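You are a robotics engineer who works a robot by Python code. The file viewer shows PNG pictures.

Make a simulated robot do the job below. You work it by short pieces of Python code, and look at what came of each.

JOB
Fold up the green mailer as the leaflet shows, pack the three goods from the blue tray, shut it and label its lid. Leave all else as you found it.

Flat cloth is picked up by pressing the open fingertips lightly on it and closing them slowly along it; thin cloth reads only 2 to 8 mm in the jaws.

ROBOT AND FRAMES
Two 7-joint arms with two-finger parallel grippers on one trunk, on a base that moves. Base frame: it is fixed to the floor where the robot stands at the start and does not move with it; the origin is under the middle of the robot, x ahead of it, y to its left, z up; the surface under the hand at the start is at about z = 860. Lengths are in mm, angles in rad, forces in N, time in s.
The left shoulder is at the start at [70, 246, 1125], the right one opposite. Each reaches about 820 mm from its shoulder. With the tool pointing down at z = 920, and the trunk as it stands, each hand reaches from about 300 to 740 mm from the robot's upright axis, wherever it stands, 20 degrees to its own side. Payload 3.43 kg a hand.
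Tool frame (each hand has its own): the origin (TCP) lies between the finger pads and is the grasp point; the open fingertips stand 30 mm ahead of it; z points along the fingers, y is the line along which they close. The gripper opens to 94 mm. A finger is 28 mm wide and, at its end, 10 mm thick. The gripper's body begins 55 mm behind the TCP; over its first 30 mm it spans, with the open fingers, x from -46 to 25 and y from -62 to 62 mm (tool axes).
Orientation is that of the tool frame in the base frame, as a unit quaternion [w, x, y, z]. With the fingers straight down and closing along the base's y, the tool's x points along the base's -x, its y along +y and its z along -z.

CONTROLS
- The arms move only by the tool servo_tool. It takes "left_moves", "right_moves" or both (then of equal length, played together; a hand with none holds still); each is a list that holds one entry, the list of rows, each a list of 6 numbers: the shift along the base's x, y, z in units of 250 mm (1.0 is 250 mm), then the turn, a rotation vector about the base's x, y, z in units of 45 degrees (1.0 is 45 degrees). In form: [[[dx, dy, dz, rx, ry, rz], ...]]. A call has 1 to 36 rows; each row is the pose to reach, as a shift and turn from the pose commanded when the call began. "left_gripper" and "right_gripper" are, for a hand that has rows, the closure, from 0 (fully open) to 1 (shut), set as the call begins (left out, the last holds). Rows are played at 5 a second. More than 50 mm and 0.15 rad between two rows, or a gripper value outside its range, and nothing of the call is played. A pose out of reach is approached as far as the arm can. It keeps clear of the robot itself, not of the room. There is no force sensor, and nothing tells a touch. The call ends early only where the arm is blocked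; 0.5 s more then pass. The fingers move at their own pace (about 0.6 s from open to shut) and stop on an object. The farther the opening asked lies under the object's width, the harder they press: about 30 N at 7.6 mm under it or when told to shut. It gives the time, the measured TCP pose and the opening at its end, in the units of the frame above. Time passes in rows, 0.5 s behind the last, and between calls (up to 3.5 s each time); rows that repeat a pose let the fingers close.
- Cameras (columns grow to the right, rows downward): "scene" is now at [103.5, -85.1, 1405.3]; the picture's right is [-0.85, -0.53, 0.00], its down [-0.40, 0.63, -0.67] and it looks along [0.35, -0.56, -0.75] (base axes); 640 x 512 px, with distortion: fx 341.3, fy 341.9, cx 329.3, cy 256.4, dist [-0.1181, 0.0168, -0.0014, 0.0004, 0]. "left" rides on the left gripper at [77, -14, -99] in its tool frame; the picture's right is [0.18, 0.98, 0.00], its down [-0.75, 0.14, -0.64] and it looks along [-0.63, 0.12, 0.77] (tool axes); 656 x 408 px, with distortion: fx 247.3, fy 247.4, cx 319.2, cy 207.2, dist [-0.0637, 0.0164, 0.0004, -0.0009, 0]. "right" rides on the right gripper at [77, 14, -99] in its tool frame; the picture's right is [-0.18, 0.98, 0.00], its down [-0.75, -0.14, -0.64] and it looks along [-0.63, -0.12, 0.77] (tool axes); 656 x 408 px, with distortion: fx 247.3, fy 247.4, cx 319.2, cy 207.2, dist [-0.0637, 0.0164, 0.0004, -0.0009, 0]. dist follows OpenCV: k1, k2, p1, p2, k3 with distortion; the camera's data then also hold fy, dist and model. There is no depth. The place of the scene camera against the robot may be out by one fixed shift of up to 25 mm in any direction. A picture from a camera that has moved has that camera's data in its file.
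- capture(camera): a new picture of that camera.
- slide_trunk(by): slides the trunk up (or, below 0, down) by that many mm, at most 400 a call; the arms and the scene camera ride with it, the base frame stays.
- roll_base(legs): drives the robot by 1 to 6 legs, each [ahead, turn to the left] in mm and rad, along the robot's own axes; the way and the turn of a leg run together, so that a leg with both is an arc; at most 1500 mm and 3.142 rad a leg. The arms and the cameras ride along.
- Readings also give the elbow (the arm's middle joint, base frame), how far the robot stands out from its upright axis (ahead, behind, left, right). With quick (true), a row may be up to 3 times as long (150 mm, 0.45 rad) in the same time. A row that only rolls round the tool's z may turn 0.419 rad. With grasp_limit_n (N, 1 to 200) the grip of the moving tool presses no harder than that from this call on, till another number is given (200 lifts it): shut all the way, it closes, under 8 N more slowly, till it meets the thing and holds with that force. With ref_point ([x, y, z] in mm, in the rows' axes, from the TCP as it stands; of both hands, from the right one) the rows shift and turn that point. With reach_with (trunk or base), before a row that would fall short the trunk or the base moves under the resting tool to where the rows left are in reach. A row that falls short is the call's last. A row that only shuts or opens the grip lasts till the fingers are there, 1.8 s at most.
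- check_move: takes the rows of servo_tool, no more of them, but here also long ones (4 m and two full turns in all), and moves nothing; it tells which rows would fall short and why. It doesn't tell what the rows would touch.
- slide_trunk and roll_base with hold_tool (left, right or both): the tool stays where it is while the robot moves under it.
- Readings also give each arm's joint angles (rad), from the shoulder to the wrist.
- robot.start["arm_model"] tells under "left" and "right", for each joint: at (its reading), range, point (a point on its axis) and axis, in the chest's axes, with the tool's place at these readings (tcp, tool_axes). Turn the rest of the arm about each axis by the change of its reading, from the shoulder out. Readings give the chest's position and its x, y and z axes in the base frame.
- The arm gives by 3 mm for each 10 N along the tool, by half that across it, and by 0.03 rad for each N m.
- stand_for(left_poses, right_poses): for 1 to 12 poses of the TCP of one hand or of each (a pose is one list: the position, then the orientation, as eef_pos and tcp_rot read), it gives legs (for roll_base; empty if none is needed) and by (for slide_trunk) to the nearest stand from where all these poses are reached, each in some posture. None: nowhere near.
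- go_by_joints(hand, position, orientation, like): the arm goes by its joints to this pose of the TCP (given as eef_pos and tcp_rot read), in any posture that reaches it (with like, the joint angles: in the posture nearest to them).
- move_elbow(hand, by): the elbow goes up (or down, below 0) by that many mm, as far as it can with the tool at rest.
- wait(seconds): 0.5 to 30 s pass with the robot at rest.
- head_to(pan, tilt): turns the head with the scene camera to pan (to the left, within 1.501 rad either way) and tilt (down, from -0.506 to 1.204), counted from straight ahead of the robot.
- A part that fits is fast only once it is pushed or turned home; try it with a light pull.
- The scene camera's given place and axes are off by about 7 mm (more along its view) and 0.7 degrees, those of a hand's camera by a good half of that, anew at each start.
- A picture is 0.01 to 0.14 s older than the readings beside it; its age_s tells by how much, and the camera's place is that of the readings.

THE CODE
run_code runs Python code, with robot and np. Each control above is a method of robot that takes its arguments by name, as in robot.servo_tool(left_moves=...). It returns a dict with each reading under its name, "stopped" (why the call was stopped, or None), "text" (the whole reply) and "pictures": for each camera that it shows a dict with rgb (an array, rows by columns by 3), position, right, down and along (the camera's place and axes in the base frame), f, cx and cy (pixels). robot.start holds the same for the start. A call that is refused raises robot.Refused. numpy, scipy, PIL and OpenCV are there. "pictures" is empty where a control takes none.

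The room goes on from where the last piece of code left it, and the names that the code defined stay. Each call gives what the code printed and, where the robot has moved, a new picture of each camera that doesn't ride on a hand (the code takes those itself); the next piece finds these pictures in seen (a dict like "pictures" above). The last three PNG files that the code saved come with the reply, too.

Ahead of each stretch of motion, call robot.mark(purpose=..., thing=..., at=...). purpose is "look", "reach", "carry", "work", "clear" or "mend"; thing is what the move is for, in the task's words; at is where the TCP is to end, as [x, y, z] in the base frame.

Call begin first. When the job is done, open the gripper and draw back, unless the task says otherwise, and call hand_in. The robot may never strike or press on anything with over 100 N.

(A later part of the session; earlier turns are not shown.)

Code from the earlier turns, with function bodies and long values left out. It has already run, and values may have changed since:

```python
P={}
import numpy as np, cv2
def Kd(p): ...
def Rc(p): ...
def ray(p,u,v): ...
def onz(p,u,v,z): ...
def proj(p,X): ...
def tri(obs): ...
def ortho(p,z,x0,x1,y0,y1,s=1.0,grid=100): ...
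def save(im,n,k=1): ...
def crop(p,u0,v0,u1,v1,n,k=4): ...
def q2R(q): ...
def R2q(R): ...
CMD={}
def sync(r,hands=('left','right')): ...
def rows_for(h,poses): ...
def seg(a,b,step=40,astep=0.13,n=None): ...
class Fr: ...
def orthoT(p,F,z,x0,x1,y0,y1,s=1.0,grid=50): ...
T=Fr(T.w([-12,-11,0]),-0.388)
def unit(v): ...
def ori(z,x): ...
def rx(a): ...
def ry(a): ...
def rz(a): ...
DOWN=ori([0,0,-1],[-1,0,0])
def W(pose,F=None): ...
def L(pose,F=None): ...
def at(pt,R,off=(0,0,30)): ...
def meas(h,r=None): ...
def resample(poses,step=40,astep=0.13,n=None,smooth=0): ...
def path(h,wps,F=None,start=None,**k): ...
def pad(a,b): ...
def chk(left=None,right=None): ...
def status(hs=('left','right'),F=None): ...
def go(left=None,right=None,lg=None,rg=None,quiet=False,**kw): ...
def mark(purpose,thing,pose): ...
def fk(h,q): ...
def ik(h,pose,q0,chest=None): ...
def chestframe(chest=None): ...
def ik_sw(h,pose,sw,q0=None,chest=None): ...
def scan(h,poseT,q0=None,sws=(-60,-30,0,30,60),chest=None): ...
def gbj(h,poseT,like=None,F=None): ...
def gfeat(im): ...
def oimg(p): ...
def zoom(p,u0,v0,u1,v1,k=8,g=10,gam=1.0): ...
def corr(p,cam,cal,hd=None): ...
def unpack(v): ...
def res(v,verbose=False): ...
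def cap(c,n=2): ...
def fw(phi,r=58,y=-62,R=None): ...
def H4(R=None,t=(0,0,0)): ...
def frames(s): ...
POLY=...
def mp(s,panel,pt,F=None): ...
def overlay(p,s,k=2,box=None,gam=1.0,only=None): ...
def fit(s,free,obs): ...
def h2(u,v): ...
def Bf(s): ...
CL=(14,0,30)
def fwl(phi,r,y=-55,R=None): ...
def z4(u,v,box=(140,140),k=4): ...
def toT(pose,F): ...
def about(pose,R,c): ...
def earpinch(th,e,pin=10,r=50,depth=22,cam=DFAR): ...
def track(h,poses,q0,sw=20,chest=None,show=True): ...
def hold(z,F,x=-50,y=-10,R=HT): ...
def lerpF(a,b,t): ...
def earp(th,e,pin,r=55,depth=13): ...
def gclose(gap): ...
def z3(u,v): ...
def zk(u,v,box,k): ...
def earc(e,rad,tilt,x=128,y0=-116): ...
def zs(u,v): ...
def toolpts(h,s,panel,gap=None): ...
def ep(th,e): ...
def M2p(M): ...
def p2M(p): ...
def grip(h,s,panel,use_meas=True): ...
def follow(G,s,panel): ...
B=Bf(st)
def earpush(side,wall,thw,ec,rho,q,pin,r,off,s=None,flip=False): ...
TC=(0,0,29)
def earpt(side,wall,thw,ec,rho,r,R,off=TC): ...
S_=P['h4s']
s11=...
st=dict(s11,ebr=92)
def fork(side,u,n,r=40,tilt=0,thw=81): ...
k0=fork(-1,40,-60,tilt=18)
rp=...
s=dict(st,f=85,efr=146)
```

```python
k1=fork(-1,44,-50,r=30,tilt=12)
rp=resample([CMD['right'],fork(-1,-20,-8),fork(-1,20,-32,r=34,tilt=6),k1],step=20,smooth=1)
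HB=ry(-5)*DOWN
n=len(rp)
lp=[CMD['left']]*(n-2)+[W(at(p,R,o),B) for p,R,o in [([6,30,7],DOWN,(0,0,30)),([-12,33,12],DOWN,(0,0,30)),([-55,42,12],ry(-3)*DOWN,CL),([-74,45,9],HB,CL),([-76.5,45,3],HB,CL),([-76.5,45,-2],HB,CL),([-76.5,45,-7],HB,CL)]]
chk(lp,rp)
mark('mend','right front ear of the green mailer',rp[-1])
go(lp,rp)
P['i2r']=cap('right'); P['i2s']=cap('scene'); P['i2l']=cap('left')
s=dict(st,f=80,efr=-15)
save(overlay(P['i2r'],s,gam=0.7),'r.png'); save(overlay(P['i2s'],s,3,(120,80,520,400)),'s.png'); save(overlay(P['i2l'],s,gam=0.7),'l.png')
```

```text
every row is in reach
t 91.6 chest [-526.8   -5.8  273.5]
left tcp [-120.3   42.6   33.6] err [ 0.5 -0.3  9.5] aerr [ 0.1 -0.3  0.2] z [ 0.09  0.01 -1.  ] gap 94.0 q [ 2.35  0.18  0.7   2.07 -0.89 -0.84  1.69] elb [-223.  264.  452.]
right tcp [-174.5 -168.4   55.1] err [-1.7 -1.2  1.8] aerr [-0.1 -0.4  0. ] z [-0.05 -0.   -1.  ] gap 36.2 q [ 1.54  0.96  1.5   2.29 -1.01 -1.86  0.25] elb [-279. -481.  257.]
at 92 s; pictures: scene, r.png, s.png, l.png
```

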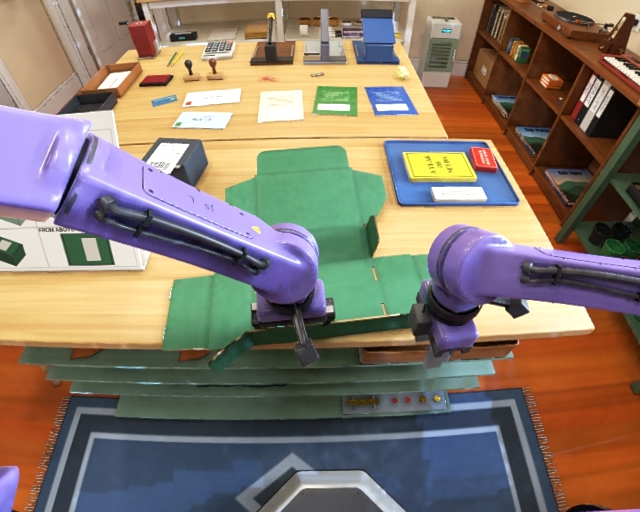

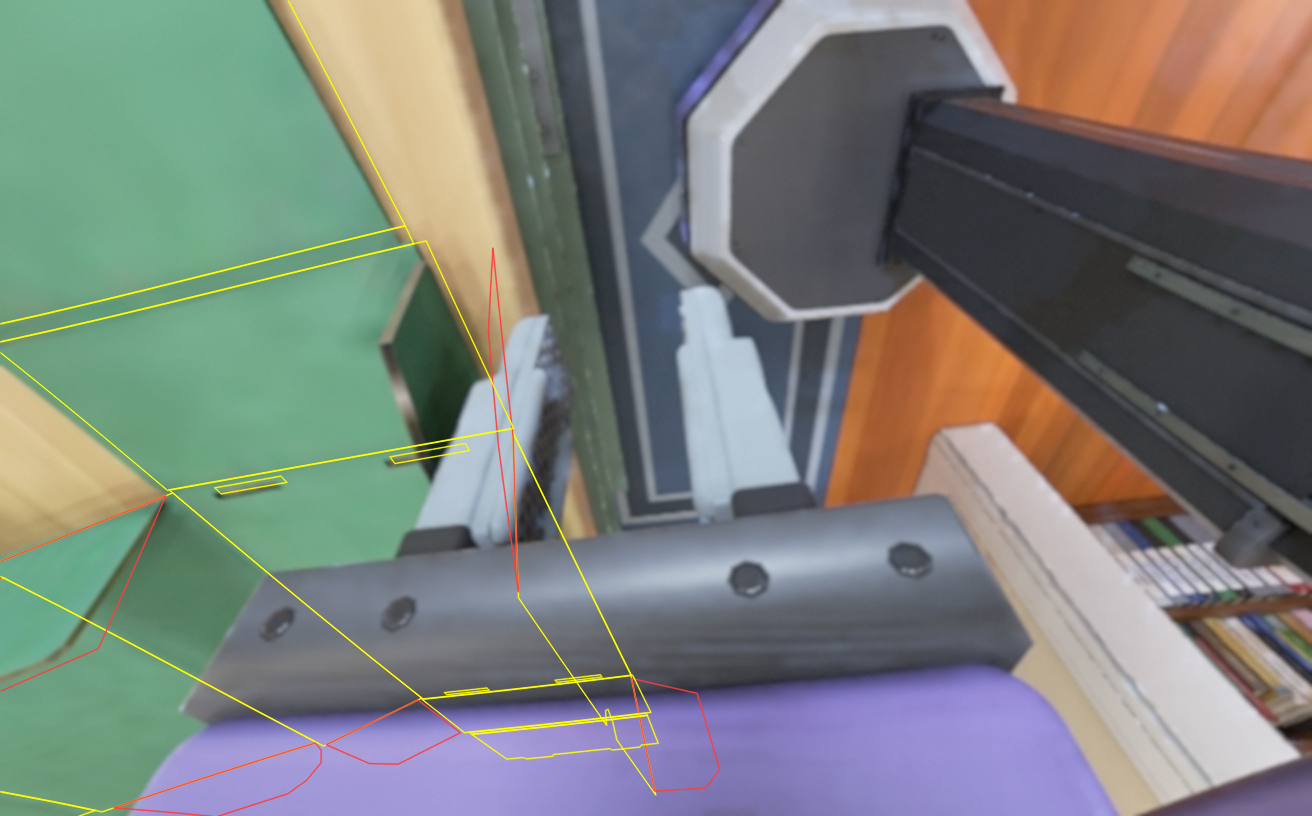

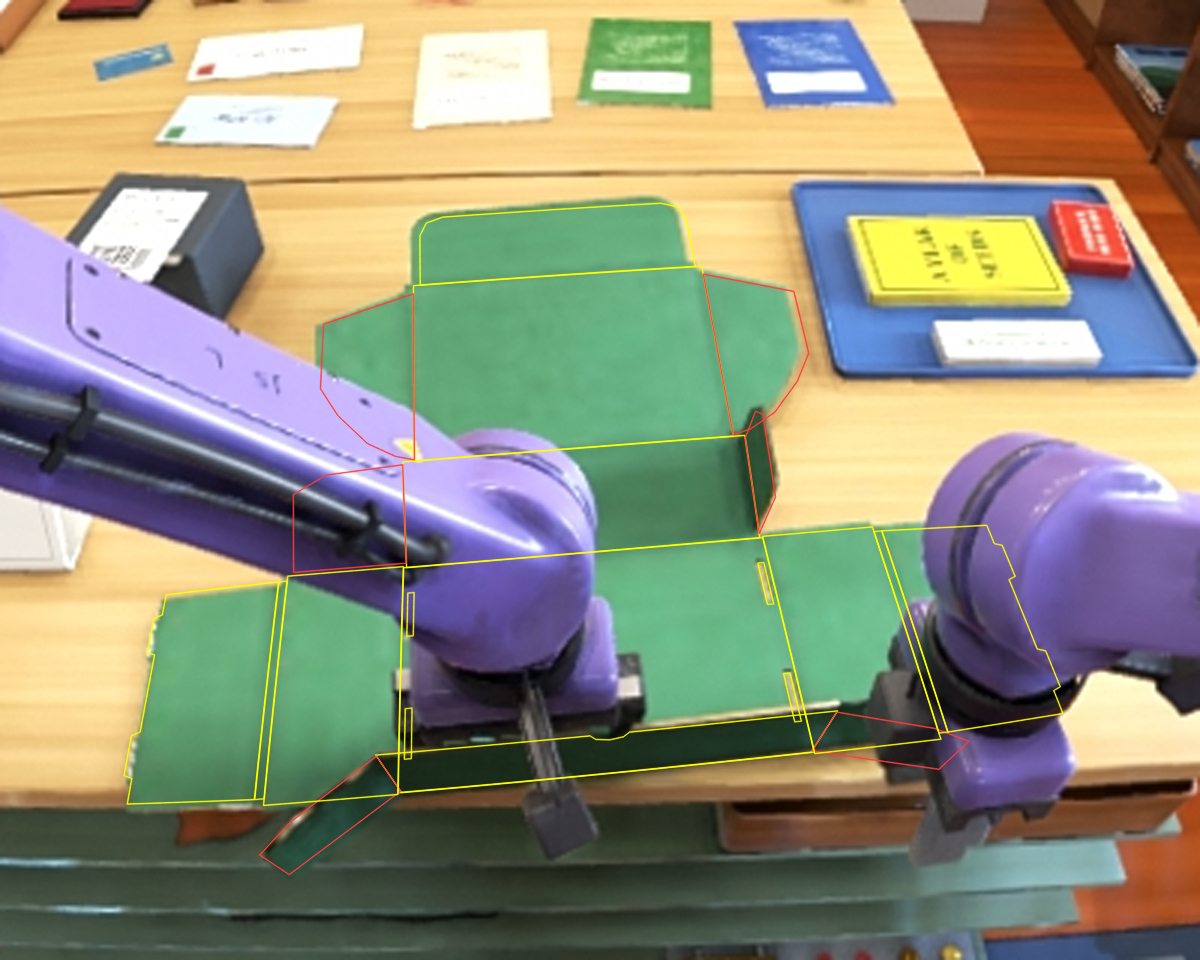

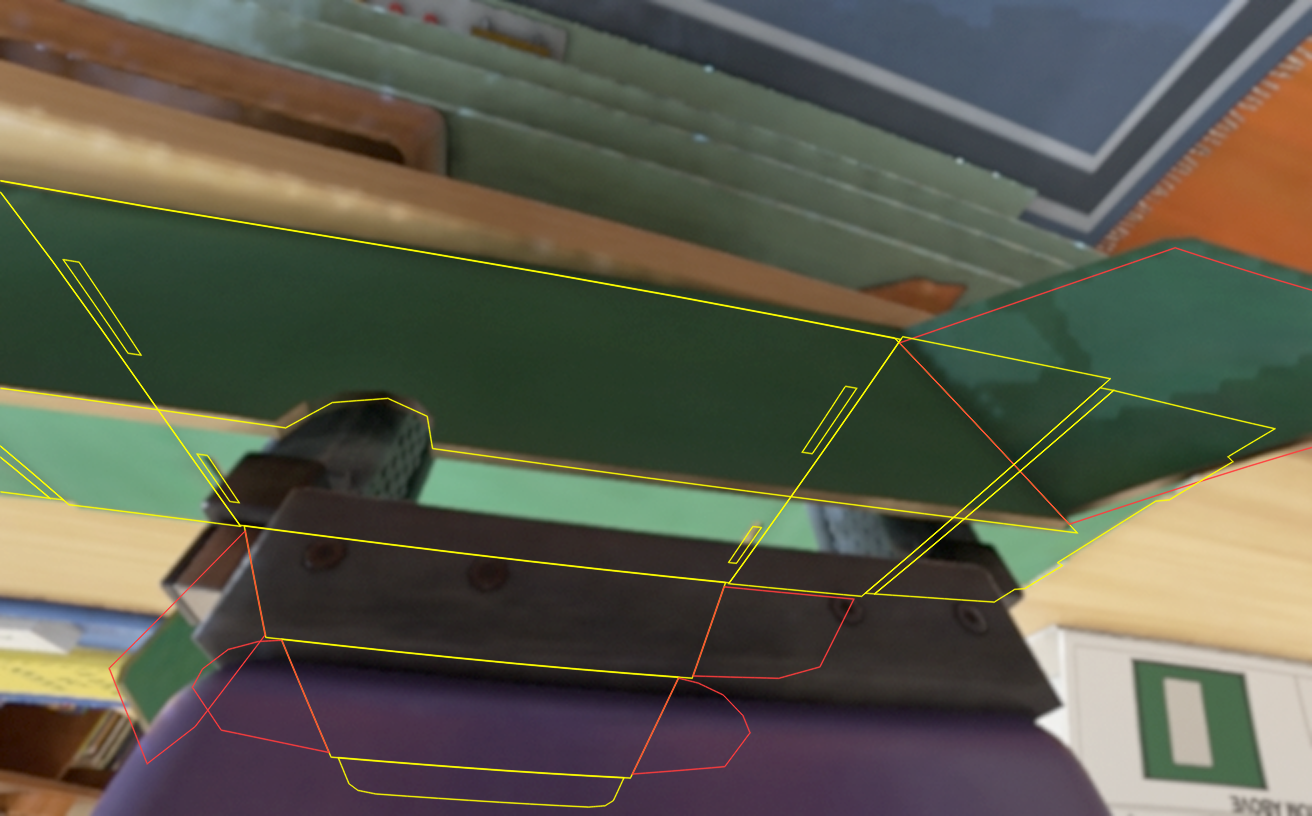

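```python
S_=P['i2s']; R_=P['i2r']
st=fit(dict(st,f=81,efr=10),['x','y','yaw','f','efr'],[(R_,'base',(-25.5,-113.7,1),h2(388,462)),(R_,'base',(25.5,-113.7,1),h2(284,484)),(R_,'base',(58.5,-113.7,1),h2(218,498)),(R_,'efr',(-57,-74),h2(385,345)),(R_,'efr',(-3,-73),h2(422,265)),
 (S_,'il',(-73,74,1),zs(127,806)),(S_,'il',(73,74,1),zs(163,597)),(S_,'f',(-74,117),zs(376,756)),(S_,'f',(-74,-117),zs(833,705)),(P['i2l'],'f',(-74,11),h2(432,452)),(P['i2l'],'f',(-74,117),h2(1066,523))])
B=Bf(st)
rp=resample([CMD['right'],fork(-1,46,-28,r=30,tilt=5),fork(-1,42,-6,r=32,tilt=1),fork(-1,32,8,r=34),fork(-1,14,13,r=36),fork(-1,-10,15,r=38),fork(-1,-38,16,r=38)],step=13,astep=0.12,smooth=1)
chk(right=rp)
mark('work','right front ear of the green mailer',rp[-1])
go(right=rp)
P['i3r']=cap('right'); P['i3s']=cap('scene'); P['i3l']=cap('left')
s=dict(st,f=84,efr=146)
save(overlay(P['i3r'],s,gam=0.7),'r.png'); save(overlay(P['i3s'],s,3,(120,80,520,400)),'s.png')
```

```text
{'x': -52.4, 'y': 2.6, 'yaw': 4.6, 'f': 80.5, 'efr': -0.4} res [-0.3 -0.1 -2.2 -1.2 -1.8 -2.1 -0.5 -0.1 -0.2 -3.  -0.1  0.4  0.1 -0.
  0.3 -0.3  1.6  0.5  0.4  0.1  4.3  4.1]
every row is in reach
t 94.8 chest [-527.    -5.7  273.2]
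left tcp [-120.4   42.6   33.6] err [ 0.4 -0.4  9.5] aerr [ 0.1 -0.3  0.2] z [ 0.09  0.01 -1.  ] gap 94.0 q [ 2.35  0.18  0.7   2.07 -0.88 -0.84  1.69] elb [-223.  263.  454.]
right tcp [-121.  -84.   72.] err [-1.5 -2.   0.8] aerr [-0.3 -0.3 -0.1] z [ 0.16  0.01 -0.99] gap 36.3 q [ 1.58  0.65  1.52  2.13 -1.18 -1.81  0.38] elb [-218. -412.  270.]
at 95 s; pictures: scene, r.png, s.png
```

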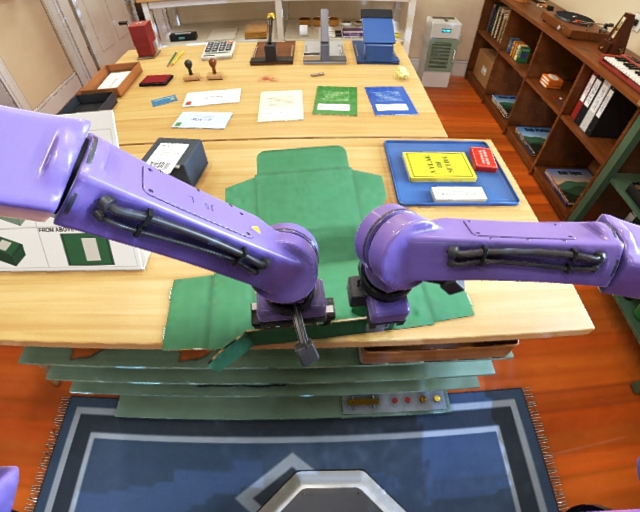

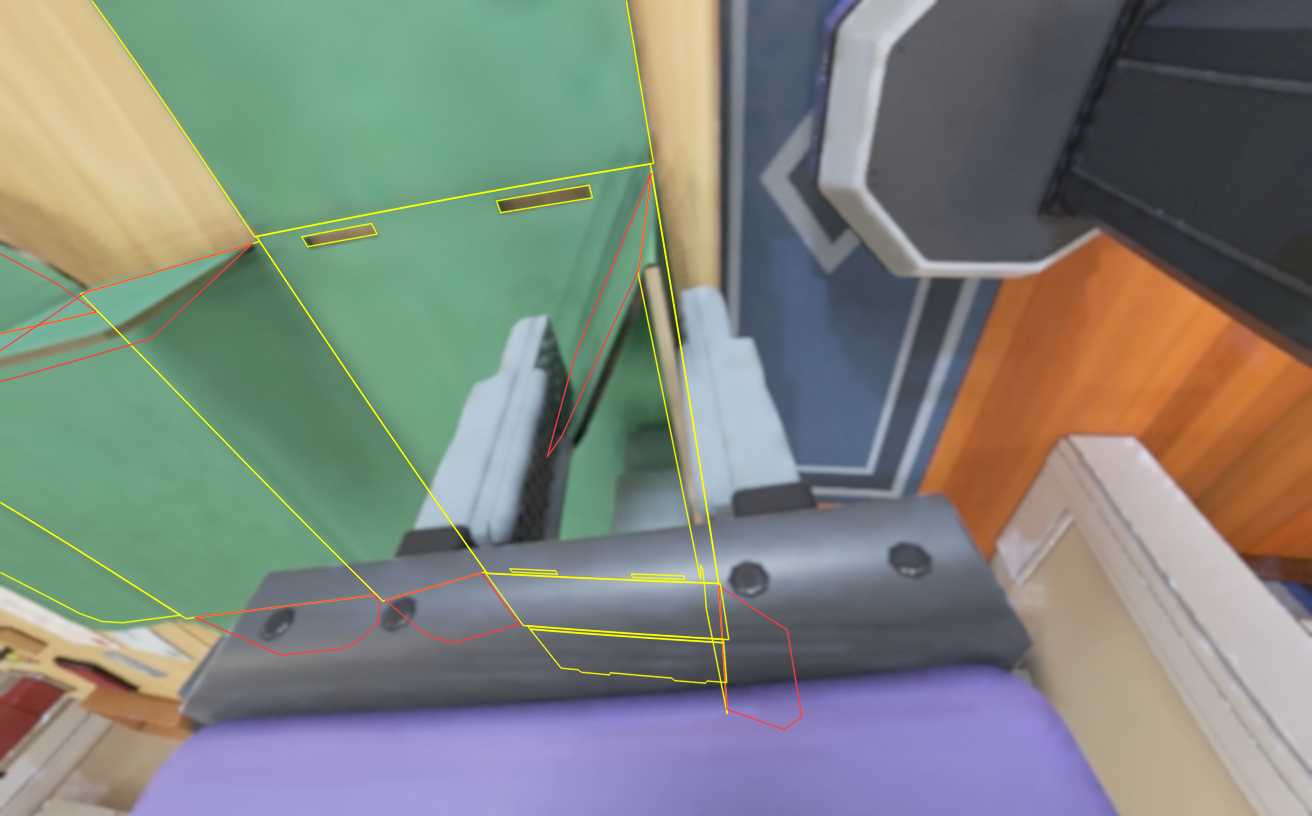

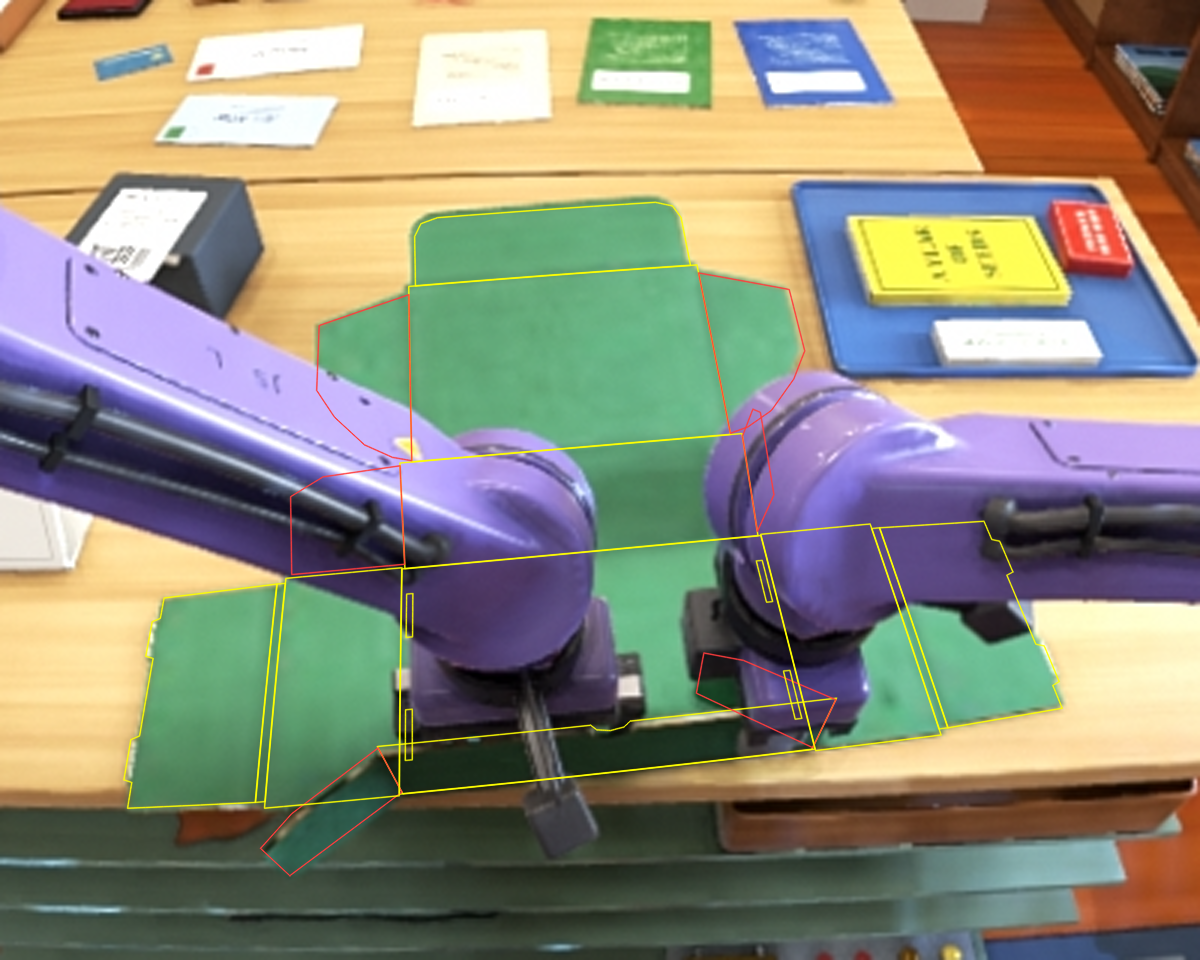

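```python
mark('work','right front ear of the green mailer',fork(-1,-38,6))
go(right=[fork(-1,-37,11,r=38)],rg=gclose(26),quiet=True)
go(right=[fork(-1,-36,6,r=38)],rg=gclose(15))
P['i4r']=cap('right')
s=dict(st,f=81,efr=165)
save(overlay(P['i4r'],s,4,(220,50,420,290),gam=0.7),'r.png')
```

```text
t 96.5 chest [-528.2   -6.3  270.9]
left tcp [-120.4   42.4   33.6] err [ 0.4 -0.6  9.5] aerr [ 0.1 -0.3  0.2] z [ 0.09  0.01 -1.  ] gap 94.0 q [ 2.35  0.18  0.7   2.07 -0.88 -0.84  1.69] elb [-224.  267.  451.]
right tcp [-132.2  -85.4   68.4] err [-3.  -0.6 -1.3] aerr [-0.3 -0.3 -0.1] z [ 0.16  0.01 -0.99] gap 13.9 q [ 1.57  0.66  1.52  2.17 -1.18 -1.82  0.4 ] elb [-220. -415.  265.]
at 97 s; pictures: scene, r.png
```

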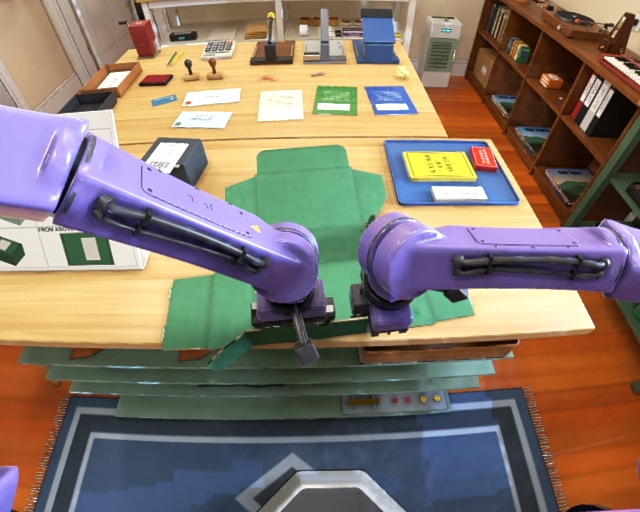

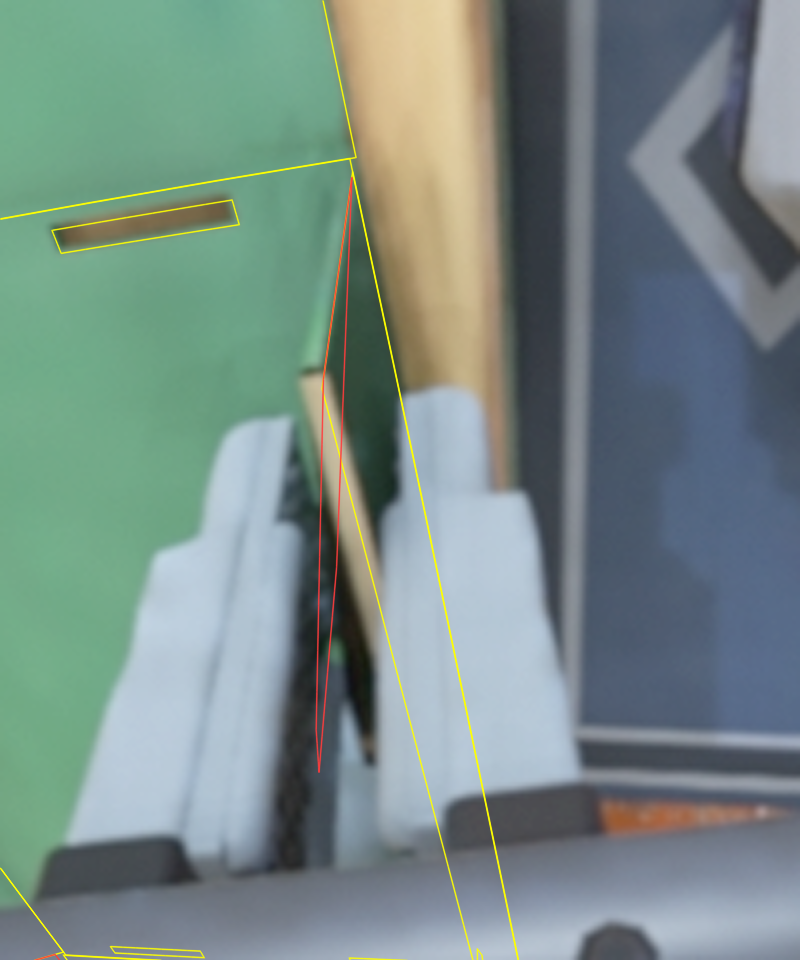

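```python
rp=[fork(-1,-36,7,r=r_) for r_ in (50,66,85)]
mark('clear','right front ear of the green mailer',rp[-1])
go(right=rp,quiet=True)
P['i5r']=cap('right'); P['i5s']=cap('scene')
s=dict(st,f=81,efr=87)
save(overlay(P['i5r'],s,gam=0.7),'r.png'); save(overlay(P['i5s'],s,3,(120,80,520,400)),'s.png')
# finger outline in the tool frame, from the hand camera
p=P['i2r']; 
def tool_unproj(p,h,u,v,x=14):
    m=p['_tool']; r=m[1].inv().apply(ray(p,u,v)); o=m[1].inv().apply(p['position']-m[0]); return o+r*(x-o[0])/r[0]
pp=dict(P['i5r'],_tool=meas('right'))
for uv in [(700,287),(722,292),(731,337),(750,338),(775,410),(799,482),(684,295),(680,350),(697,510)]: print(uv,tool_unproj(pp,'right',*h2(*uv)).round(1))
```

```text
(700, 287) [14.  23.2 25.9]
(722, 292) [14.  28.4 21.1]
(731, 337) [14.  27.5 -0.4]
(750, 338) [14.  31.5 -2. ]
(775, 410) [ 14.   31.7 -26.6]
(799, 482) [ 14.   31.8 -43.9]
(684, 295) [14.  18.8 22.9]
(680, 350) [14.  16.  -2.4]
(697, 510) [ 14.   15.7 -46.7]
at 98 s; pictures: scene, r.png, s.png
```

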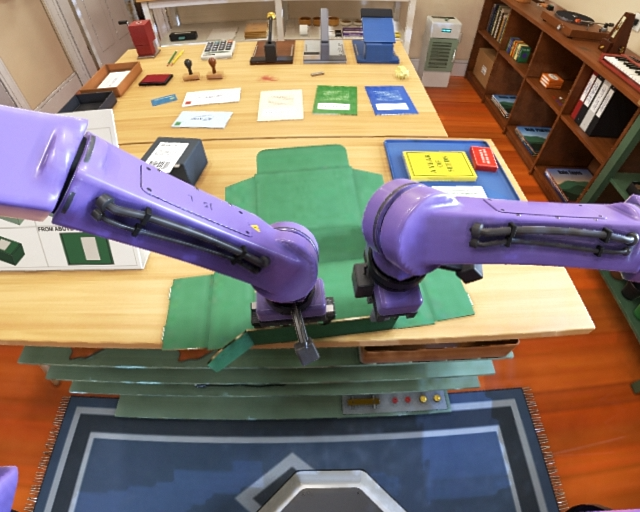

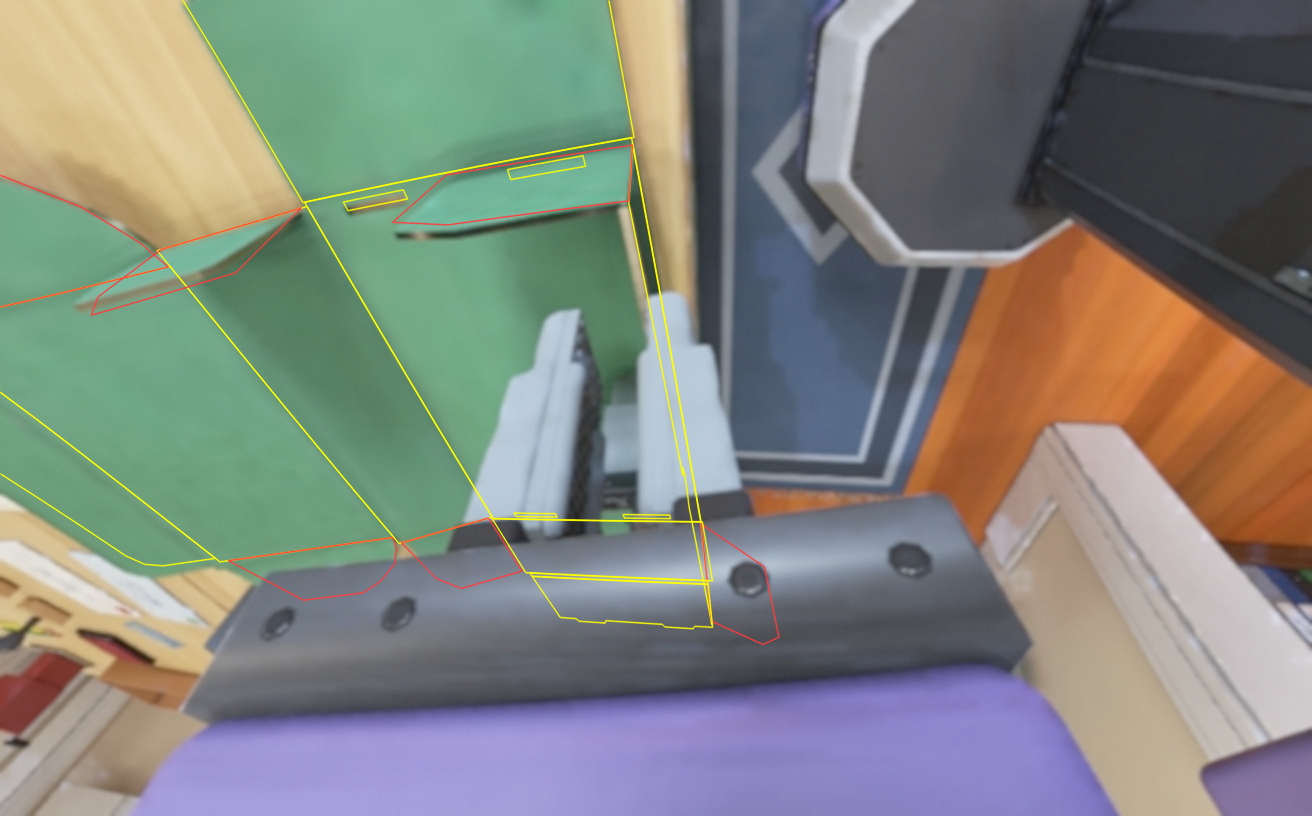

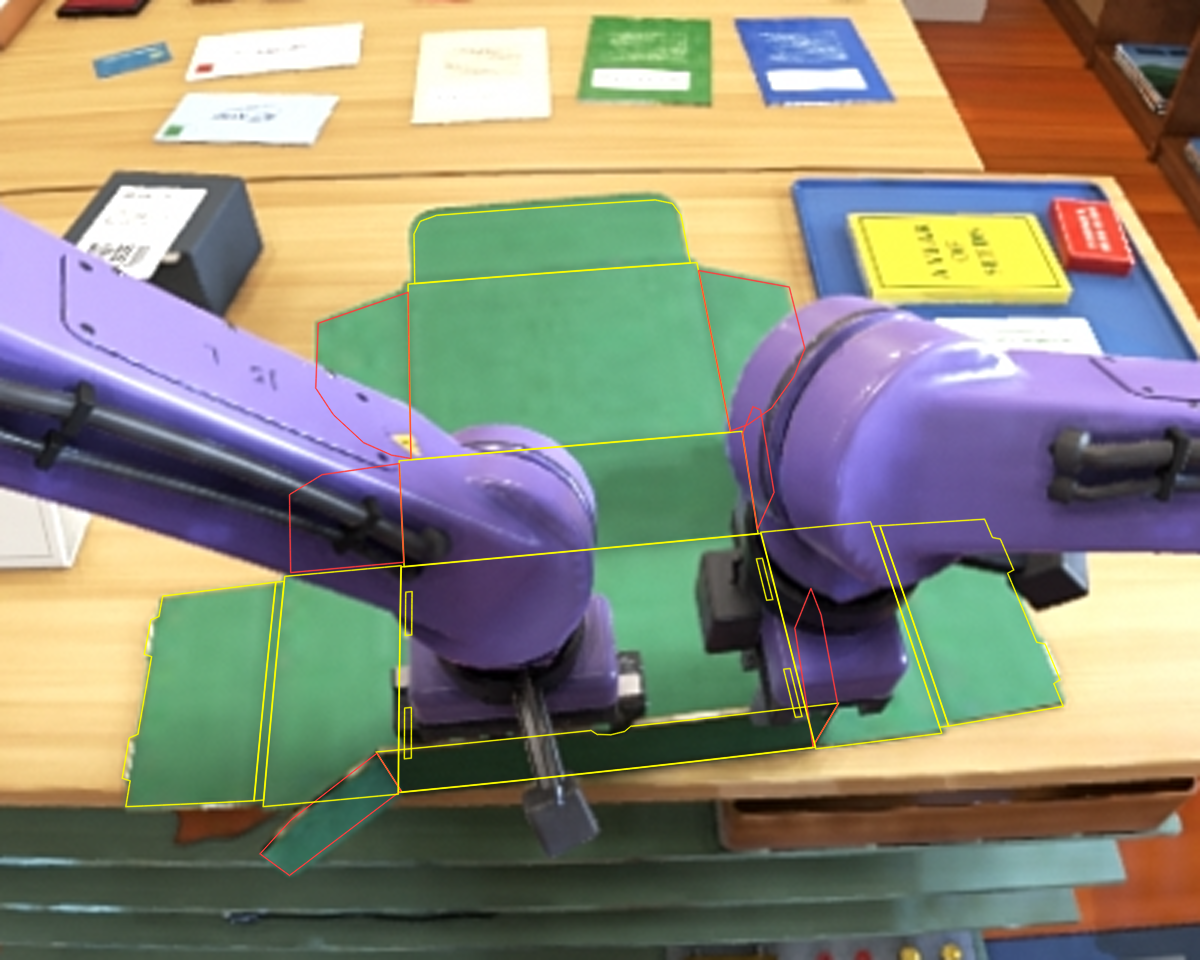

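```python
st.update(efr=90,f=82)
rp=path('right',[at([-76,-92,98],rz(70)*DOWN,CL),at([-66,-62,98],rz(10)*ry(-3)*DOWN,CL),at([-66,-50,70],ry(-3)*DOWN,CL),at([-72,-50,20],HB,CL)],B,step=28,astep=0.14,smooth=1)
rp+=[W(at([-76,-50,z],HB,CL),B) for z in (6,-1,-6)]
c=L(meas('left'),B)
k0=fork(1,44,-66,r=32,tilt=14)
kb=L(k0,B)
lp=resample([CMD['left'],W((c[0]+[3,2,25],c[1]),B),W((c[0]+[6,15,92],rz(-15)*c[1]),B),W((kb[0]+[10,-15,70],rz(12)*kb[1]),B),W((kb[0]+[0,0,45],kb[1]),B),k0],step=30,astep=0.14,smooth=1)
print(len(lp),len(rp)); chk(lp,rp)
for a,b in zip(*pad(lp,rp)): print(L(a,B)[0].round(),L(b,B)[0].round())
```

```text
15 17
every row is in reach
[-62.  47.  52.] [-83. -80. 120.]
[-61.  51.  80.] [-77. -80. 124.]
[-59.  57. 107.] [-73. -78. 126.]
[-66.  66. 115.] [-70. -76. 127.]
[-73.  75. 121.] [-67. -74. 128.]
[-81.  85. 125.] [-64. -71. 128.]
[-91.  95. 124.] [-62. -69. 128.]
[-100.  106.  124.] [-60. -67. 128.]
[-109.  116.  124.] [-58. -64. 128.]
[-118.  126.  123.] [-56. -61. 125.]
[-127.  136.  120.] [-54. -58. 122.]
[-136.  146.  117.] [-54. -52. 103.]
[-143.  156.  106.] [-57. -50.  77.]
[-147.  161.   81.] [-61. -50.  51.]
[-147.  161.   53.] [-65. -50.  37.]
[-147.  161.   53.] [-65. -50.  30.]
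[-147.  161.   53.] [-65. -50.  25.]
at 98 s; pictures: scene
```

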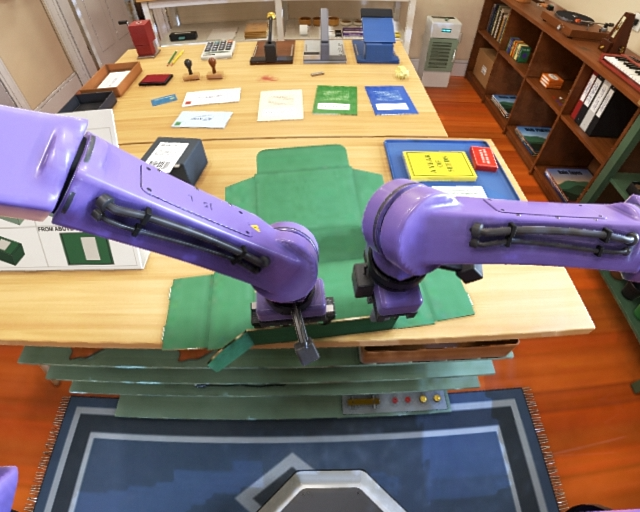

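```python
CMD['right']=(CMD['right'][0]+T.R.apply([-1.8,-1,1]),CMD['right'][1])
mark('reach','left front ear of the green mailer',lp[-1])
go(lp,rp,lg=gclose(36),rg=gclose(60))
P['j1l']=cap('left'); P['j1s']=cap('scene'); P['j1r']=cap('right')
save(overlay(P['j1l'],st,gam=0.7),'l.png'); save(overlay(P['j1s'],st,3,(120,80,520,400)),'s.png'); save(overlay(P['j1r'],st,gam=0.7),'r.png')
```

```text
t 102.8 chest [-527.5   -6.2  273.5]
left tcp [-211.6  150.1   53.5] err [-0.1 -1.3  0.8] aerr [-0.1  0.  -0.1] z [-0.09 -0.01 -1.  ] gap 36.8 q [ 2.21  0.92  0.83  2.45 -0.99 -1.38  0.26] elb [-273.  449.  365.]
right tcp [-108.1  -50.5   32. ] err [4.8 1.9 6.9] aerr [ 0.4 -1.4 -0.1] z [ 0.11  0.01 -0.99] gap 60.3 q [ 1.78  0.46  1.21  1.98 -1.19 -1.46  1.82] elb [-198. -366.  314.]
at 103 s; pictures: scene, l.png, s.png, r.png
```

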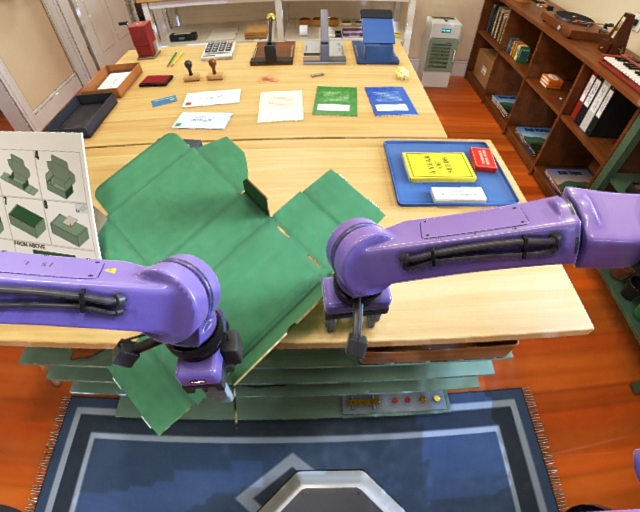

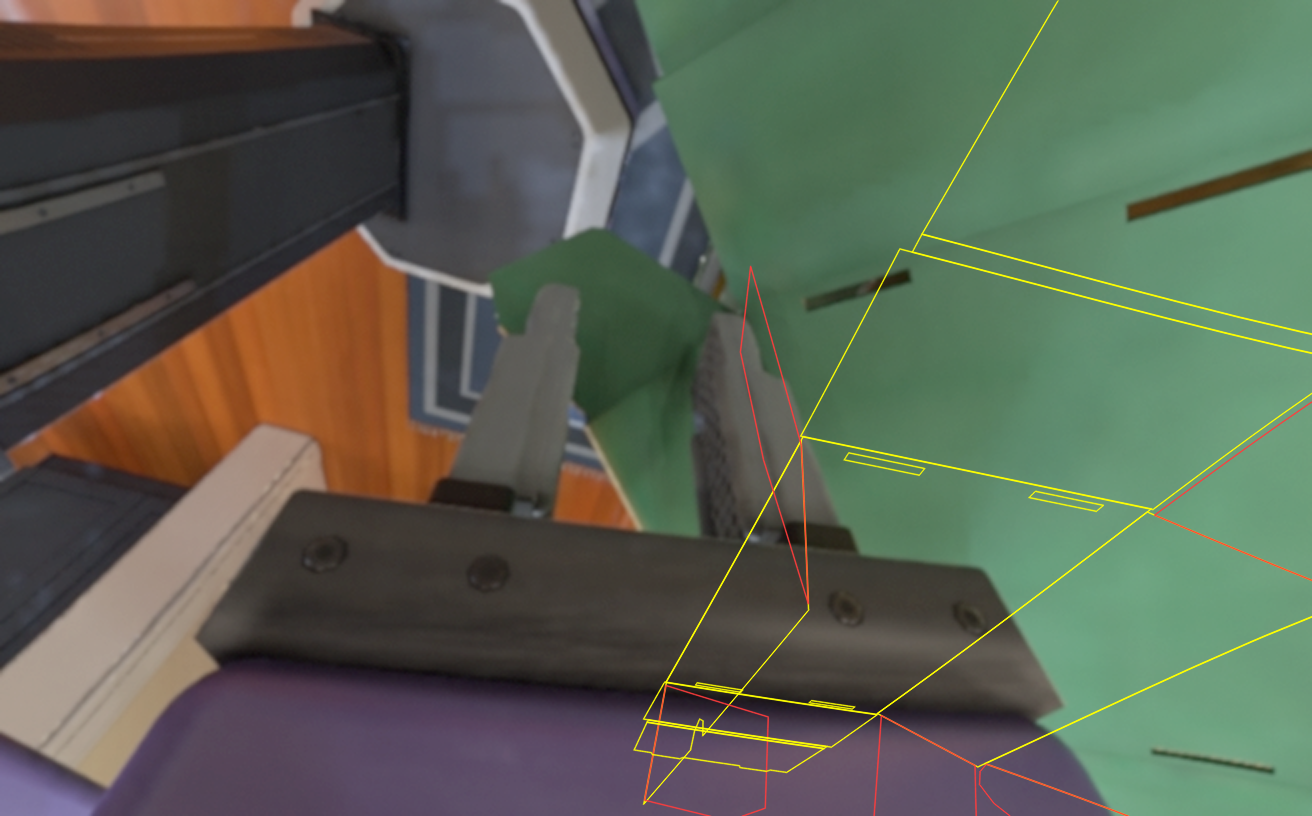

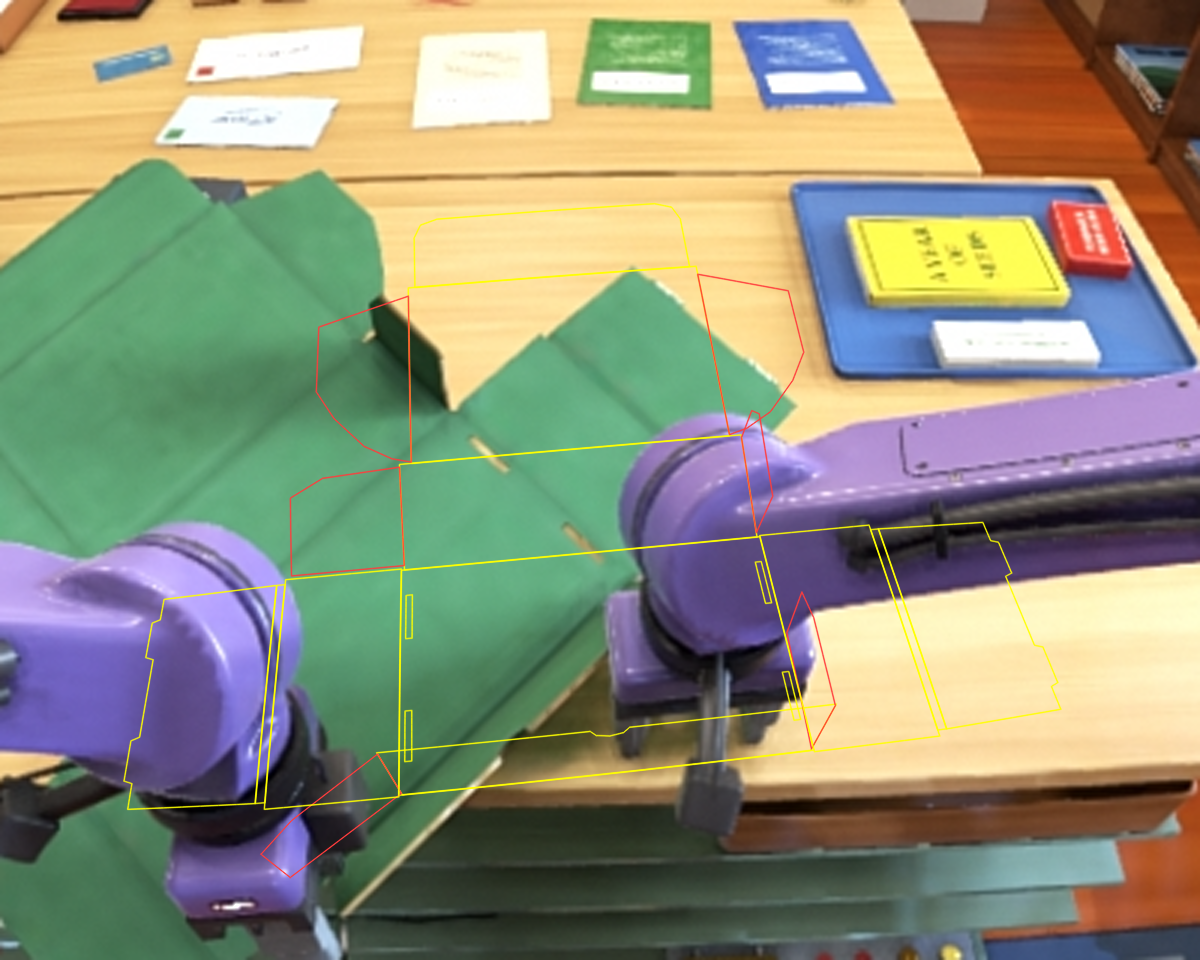

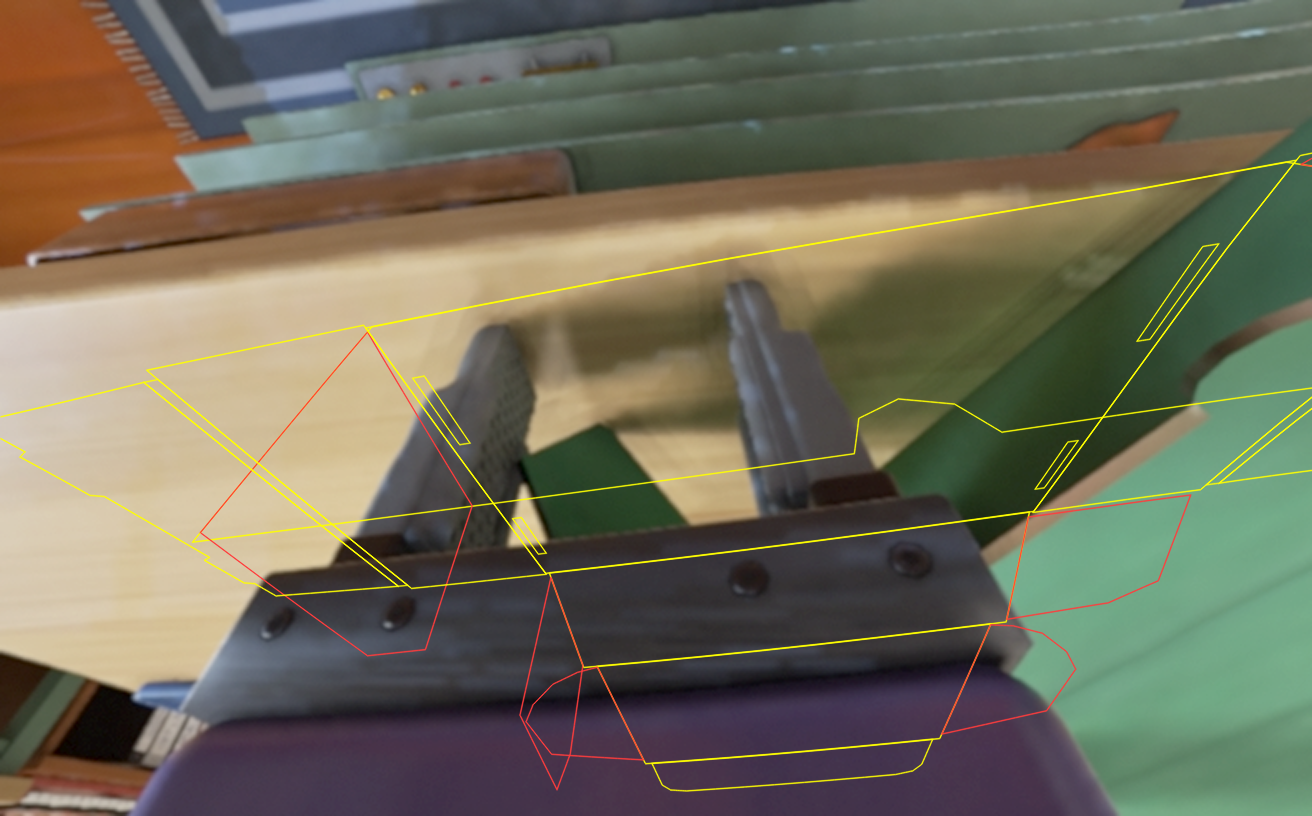

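```python
print(POLY)
P['k0s']=cap('scene',3);P['k0l']=cap('left');P['k0r']=cap('right')
save(P['k0s']['rgb'],'a.png',2);save(P['k0l']['rgb'],'b.png',2);save(P['k0r']['rgb'],'c.png',2)
status()
```

```text
{'base': [(-79, -119), (-79, 119), (79, 119), (79, -119)], 'f': [(0, -117), (-74, -117), (-74, -10), (-67, -7), (-64, 0), (-67, 7), (-74, 10), (-74, 117), (0, 117)], 'b': [(0, -117), (74, -117), (74, 117), (0, 117)], 'lid': [(0, -109), (154, -109), (154, 109), (0, 109)], 'tk': [(0, -104), (50, -104), (63, -99), (68, -86), (68, 86), (63, 99), (50, 104), (0, 104)], 'efl': [(-3, 0), (-3, 74), (-57, 74), (-69, 52), (-72, 0)], 'ebl': [(3, 0), (3, 74), (57, 74), (69, 52), (72, 0)], 'sl': [(-80, 0), (-80, 76), (80, 76), (80, 0)], 'gl': [(-76, 0), (-76, 5.5), (76, 5.5), (76, 0)], 'il': [(-76, 0), (-73, 74), (-57, 74), (-55, 79), (-29, 79), (-27, 74), (27, 74), (29, 79), (55, 79), (57, 74), (73, 74), (76, 0)], 'dl': [(1, 0), (5, 13), (17, 32), (42, 53), (66, 66), (124, 66), (146, 0)], 'efr': [(-3, 0), (-3, -74), (-57, -74), (-69, -52), (-72, 0)], 'ebr': [(3, 0), (3, -74), (57, -74), (69, -52), (72, 0)], 'sr': [(-80, 0), (-80, -76), (80, -76), (80, 0)], 'gr': [(-76, 0), (-76, -5.5), (76, -5.5), (76, 0)], 'ir': [(-76, 0), (-73, -74), (-57, -74), (-55, -79), (-29, -79), (-27, -74), (27, -74), (29, -79), (55, -79), (57, -74), (73, -74), (76, 0)], 'dr': [(1, 0), (5, -13), (17, -32), (42, -53), (66, -66), (124, -66), (146, 0)]}
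left tcp [-211.6  150.1   53.5] err [-0.1 -1.3  0.8] aerr [-0.1  0.  -0.1] z [-0.09 -0.01 -1.  ] gap 36.8 q [ 2.21  0.92  0.83  2.45 -0.99 -1.38  0.26] elb [-273.  449.  365.]
right tcp [-108.1  -50.5   32. ] err [4.8 1.9 6.9] aerr [ 0.4 -1.4 -0.1] z [ 0.11  0.01 -0.99] gap 60.3 q [ 1.78  0.46  1.21  1.98 -1.19 -1.46  1.82] elb [-198. -366.  314.]
at 103 s; pictures: a.png, b.png, c.png
```

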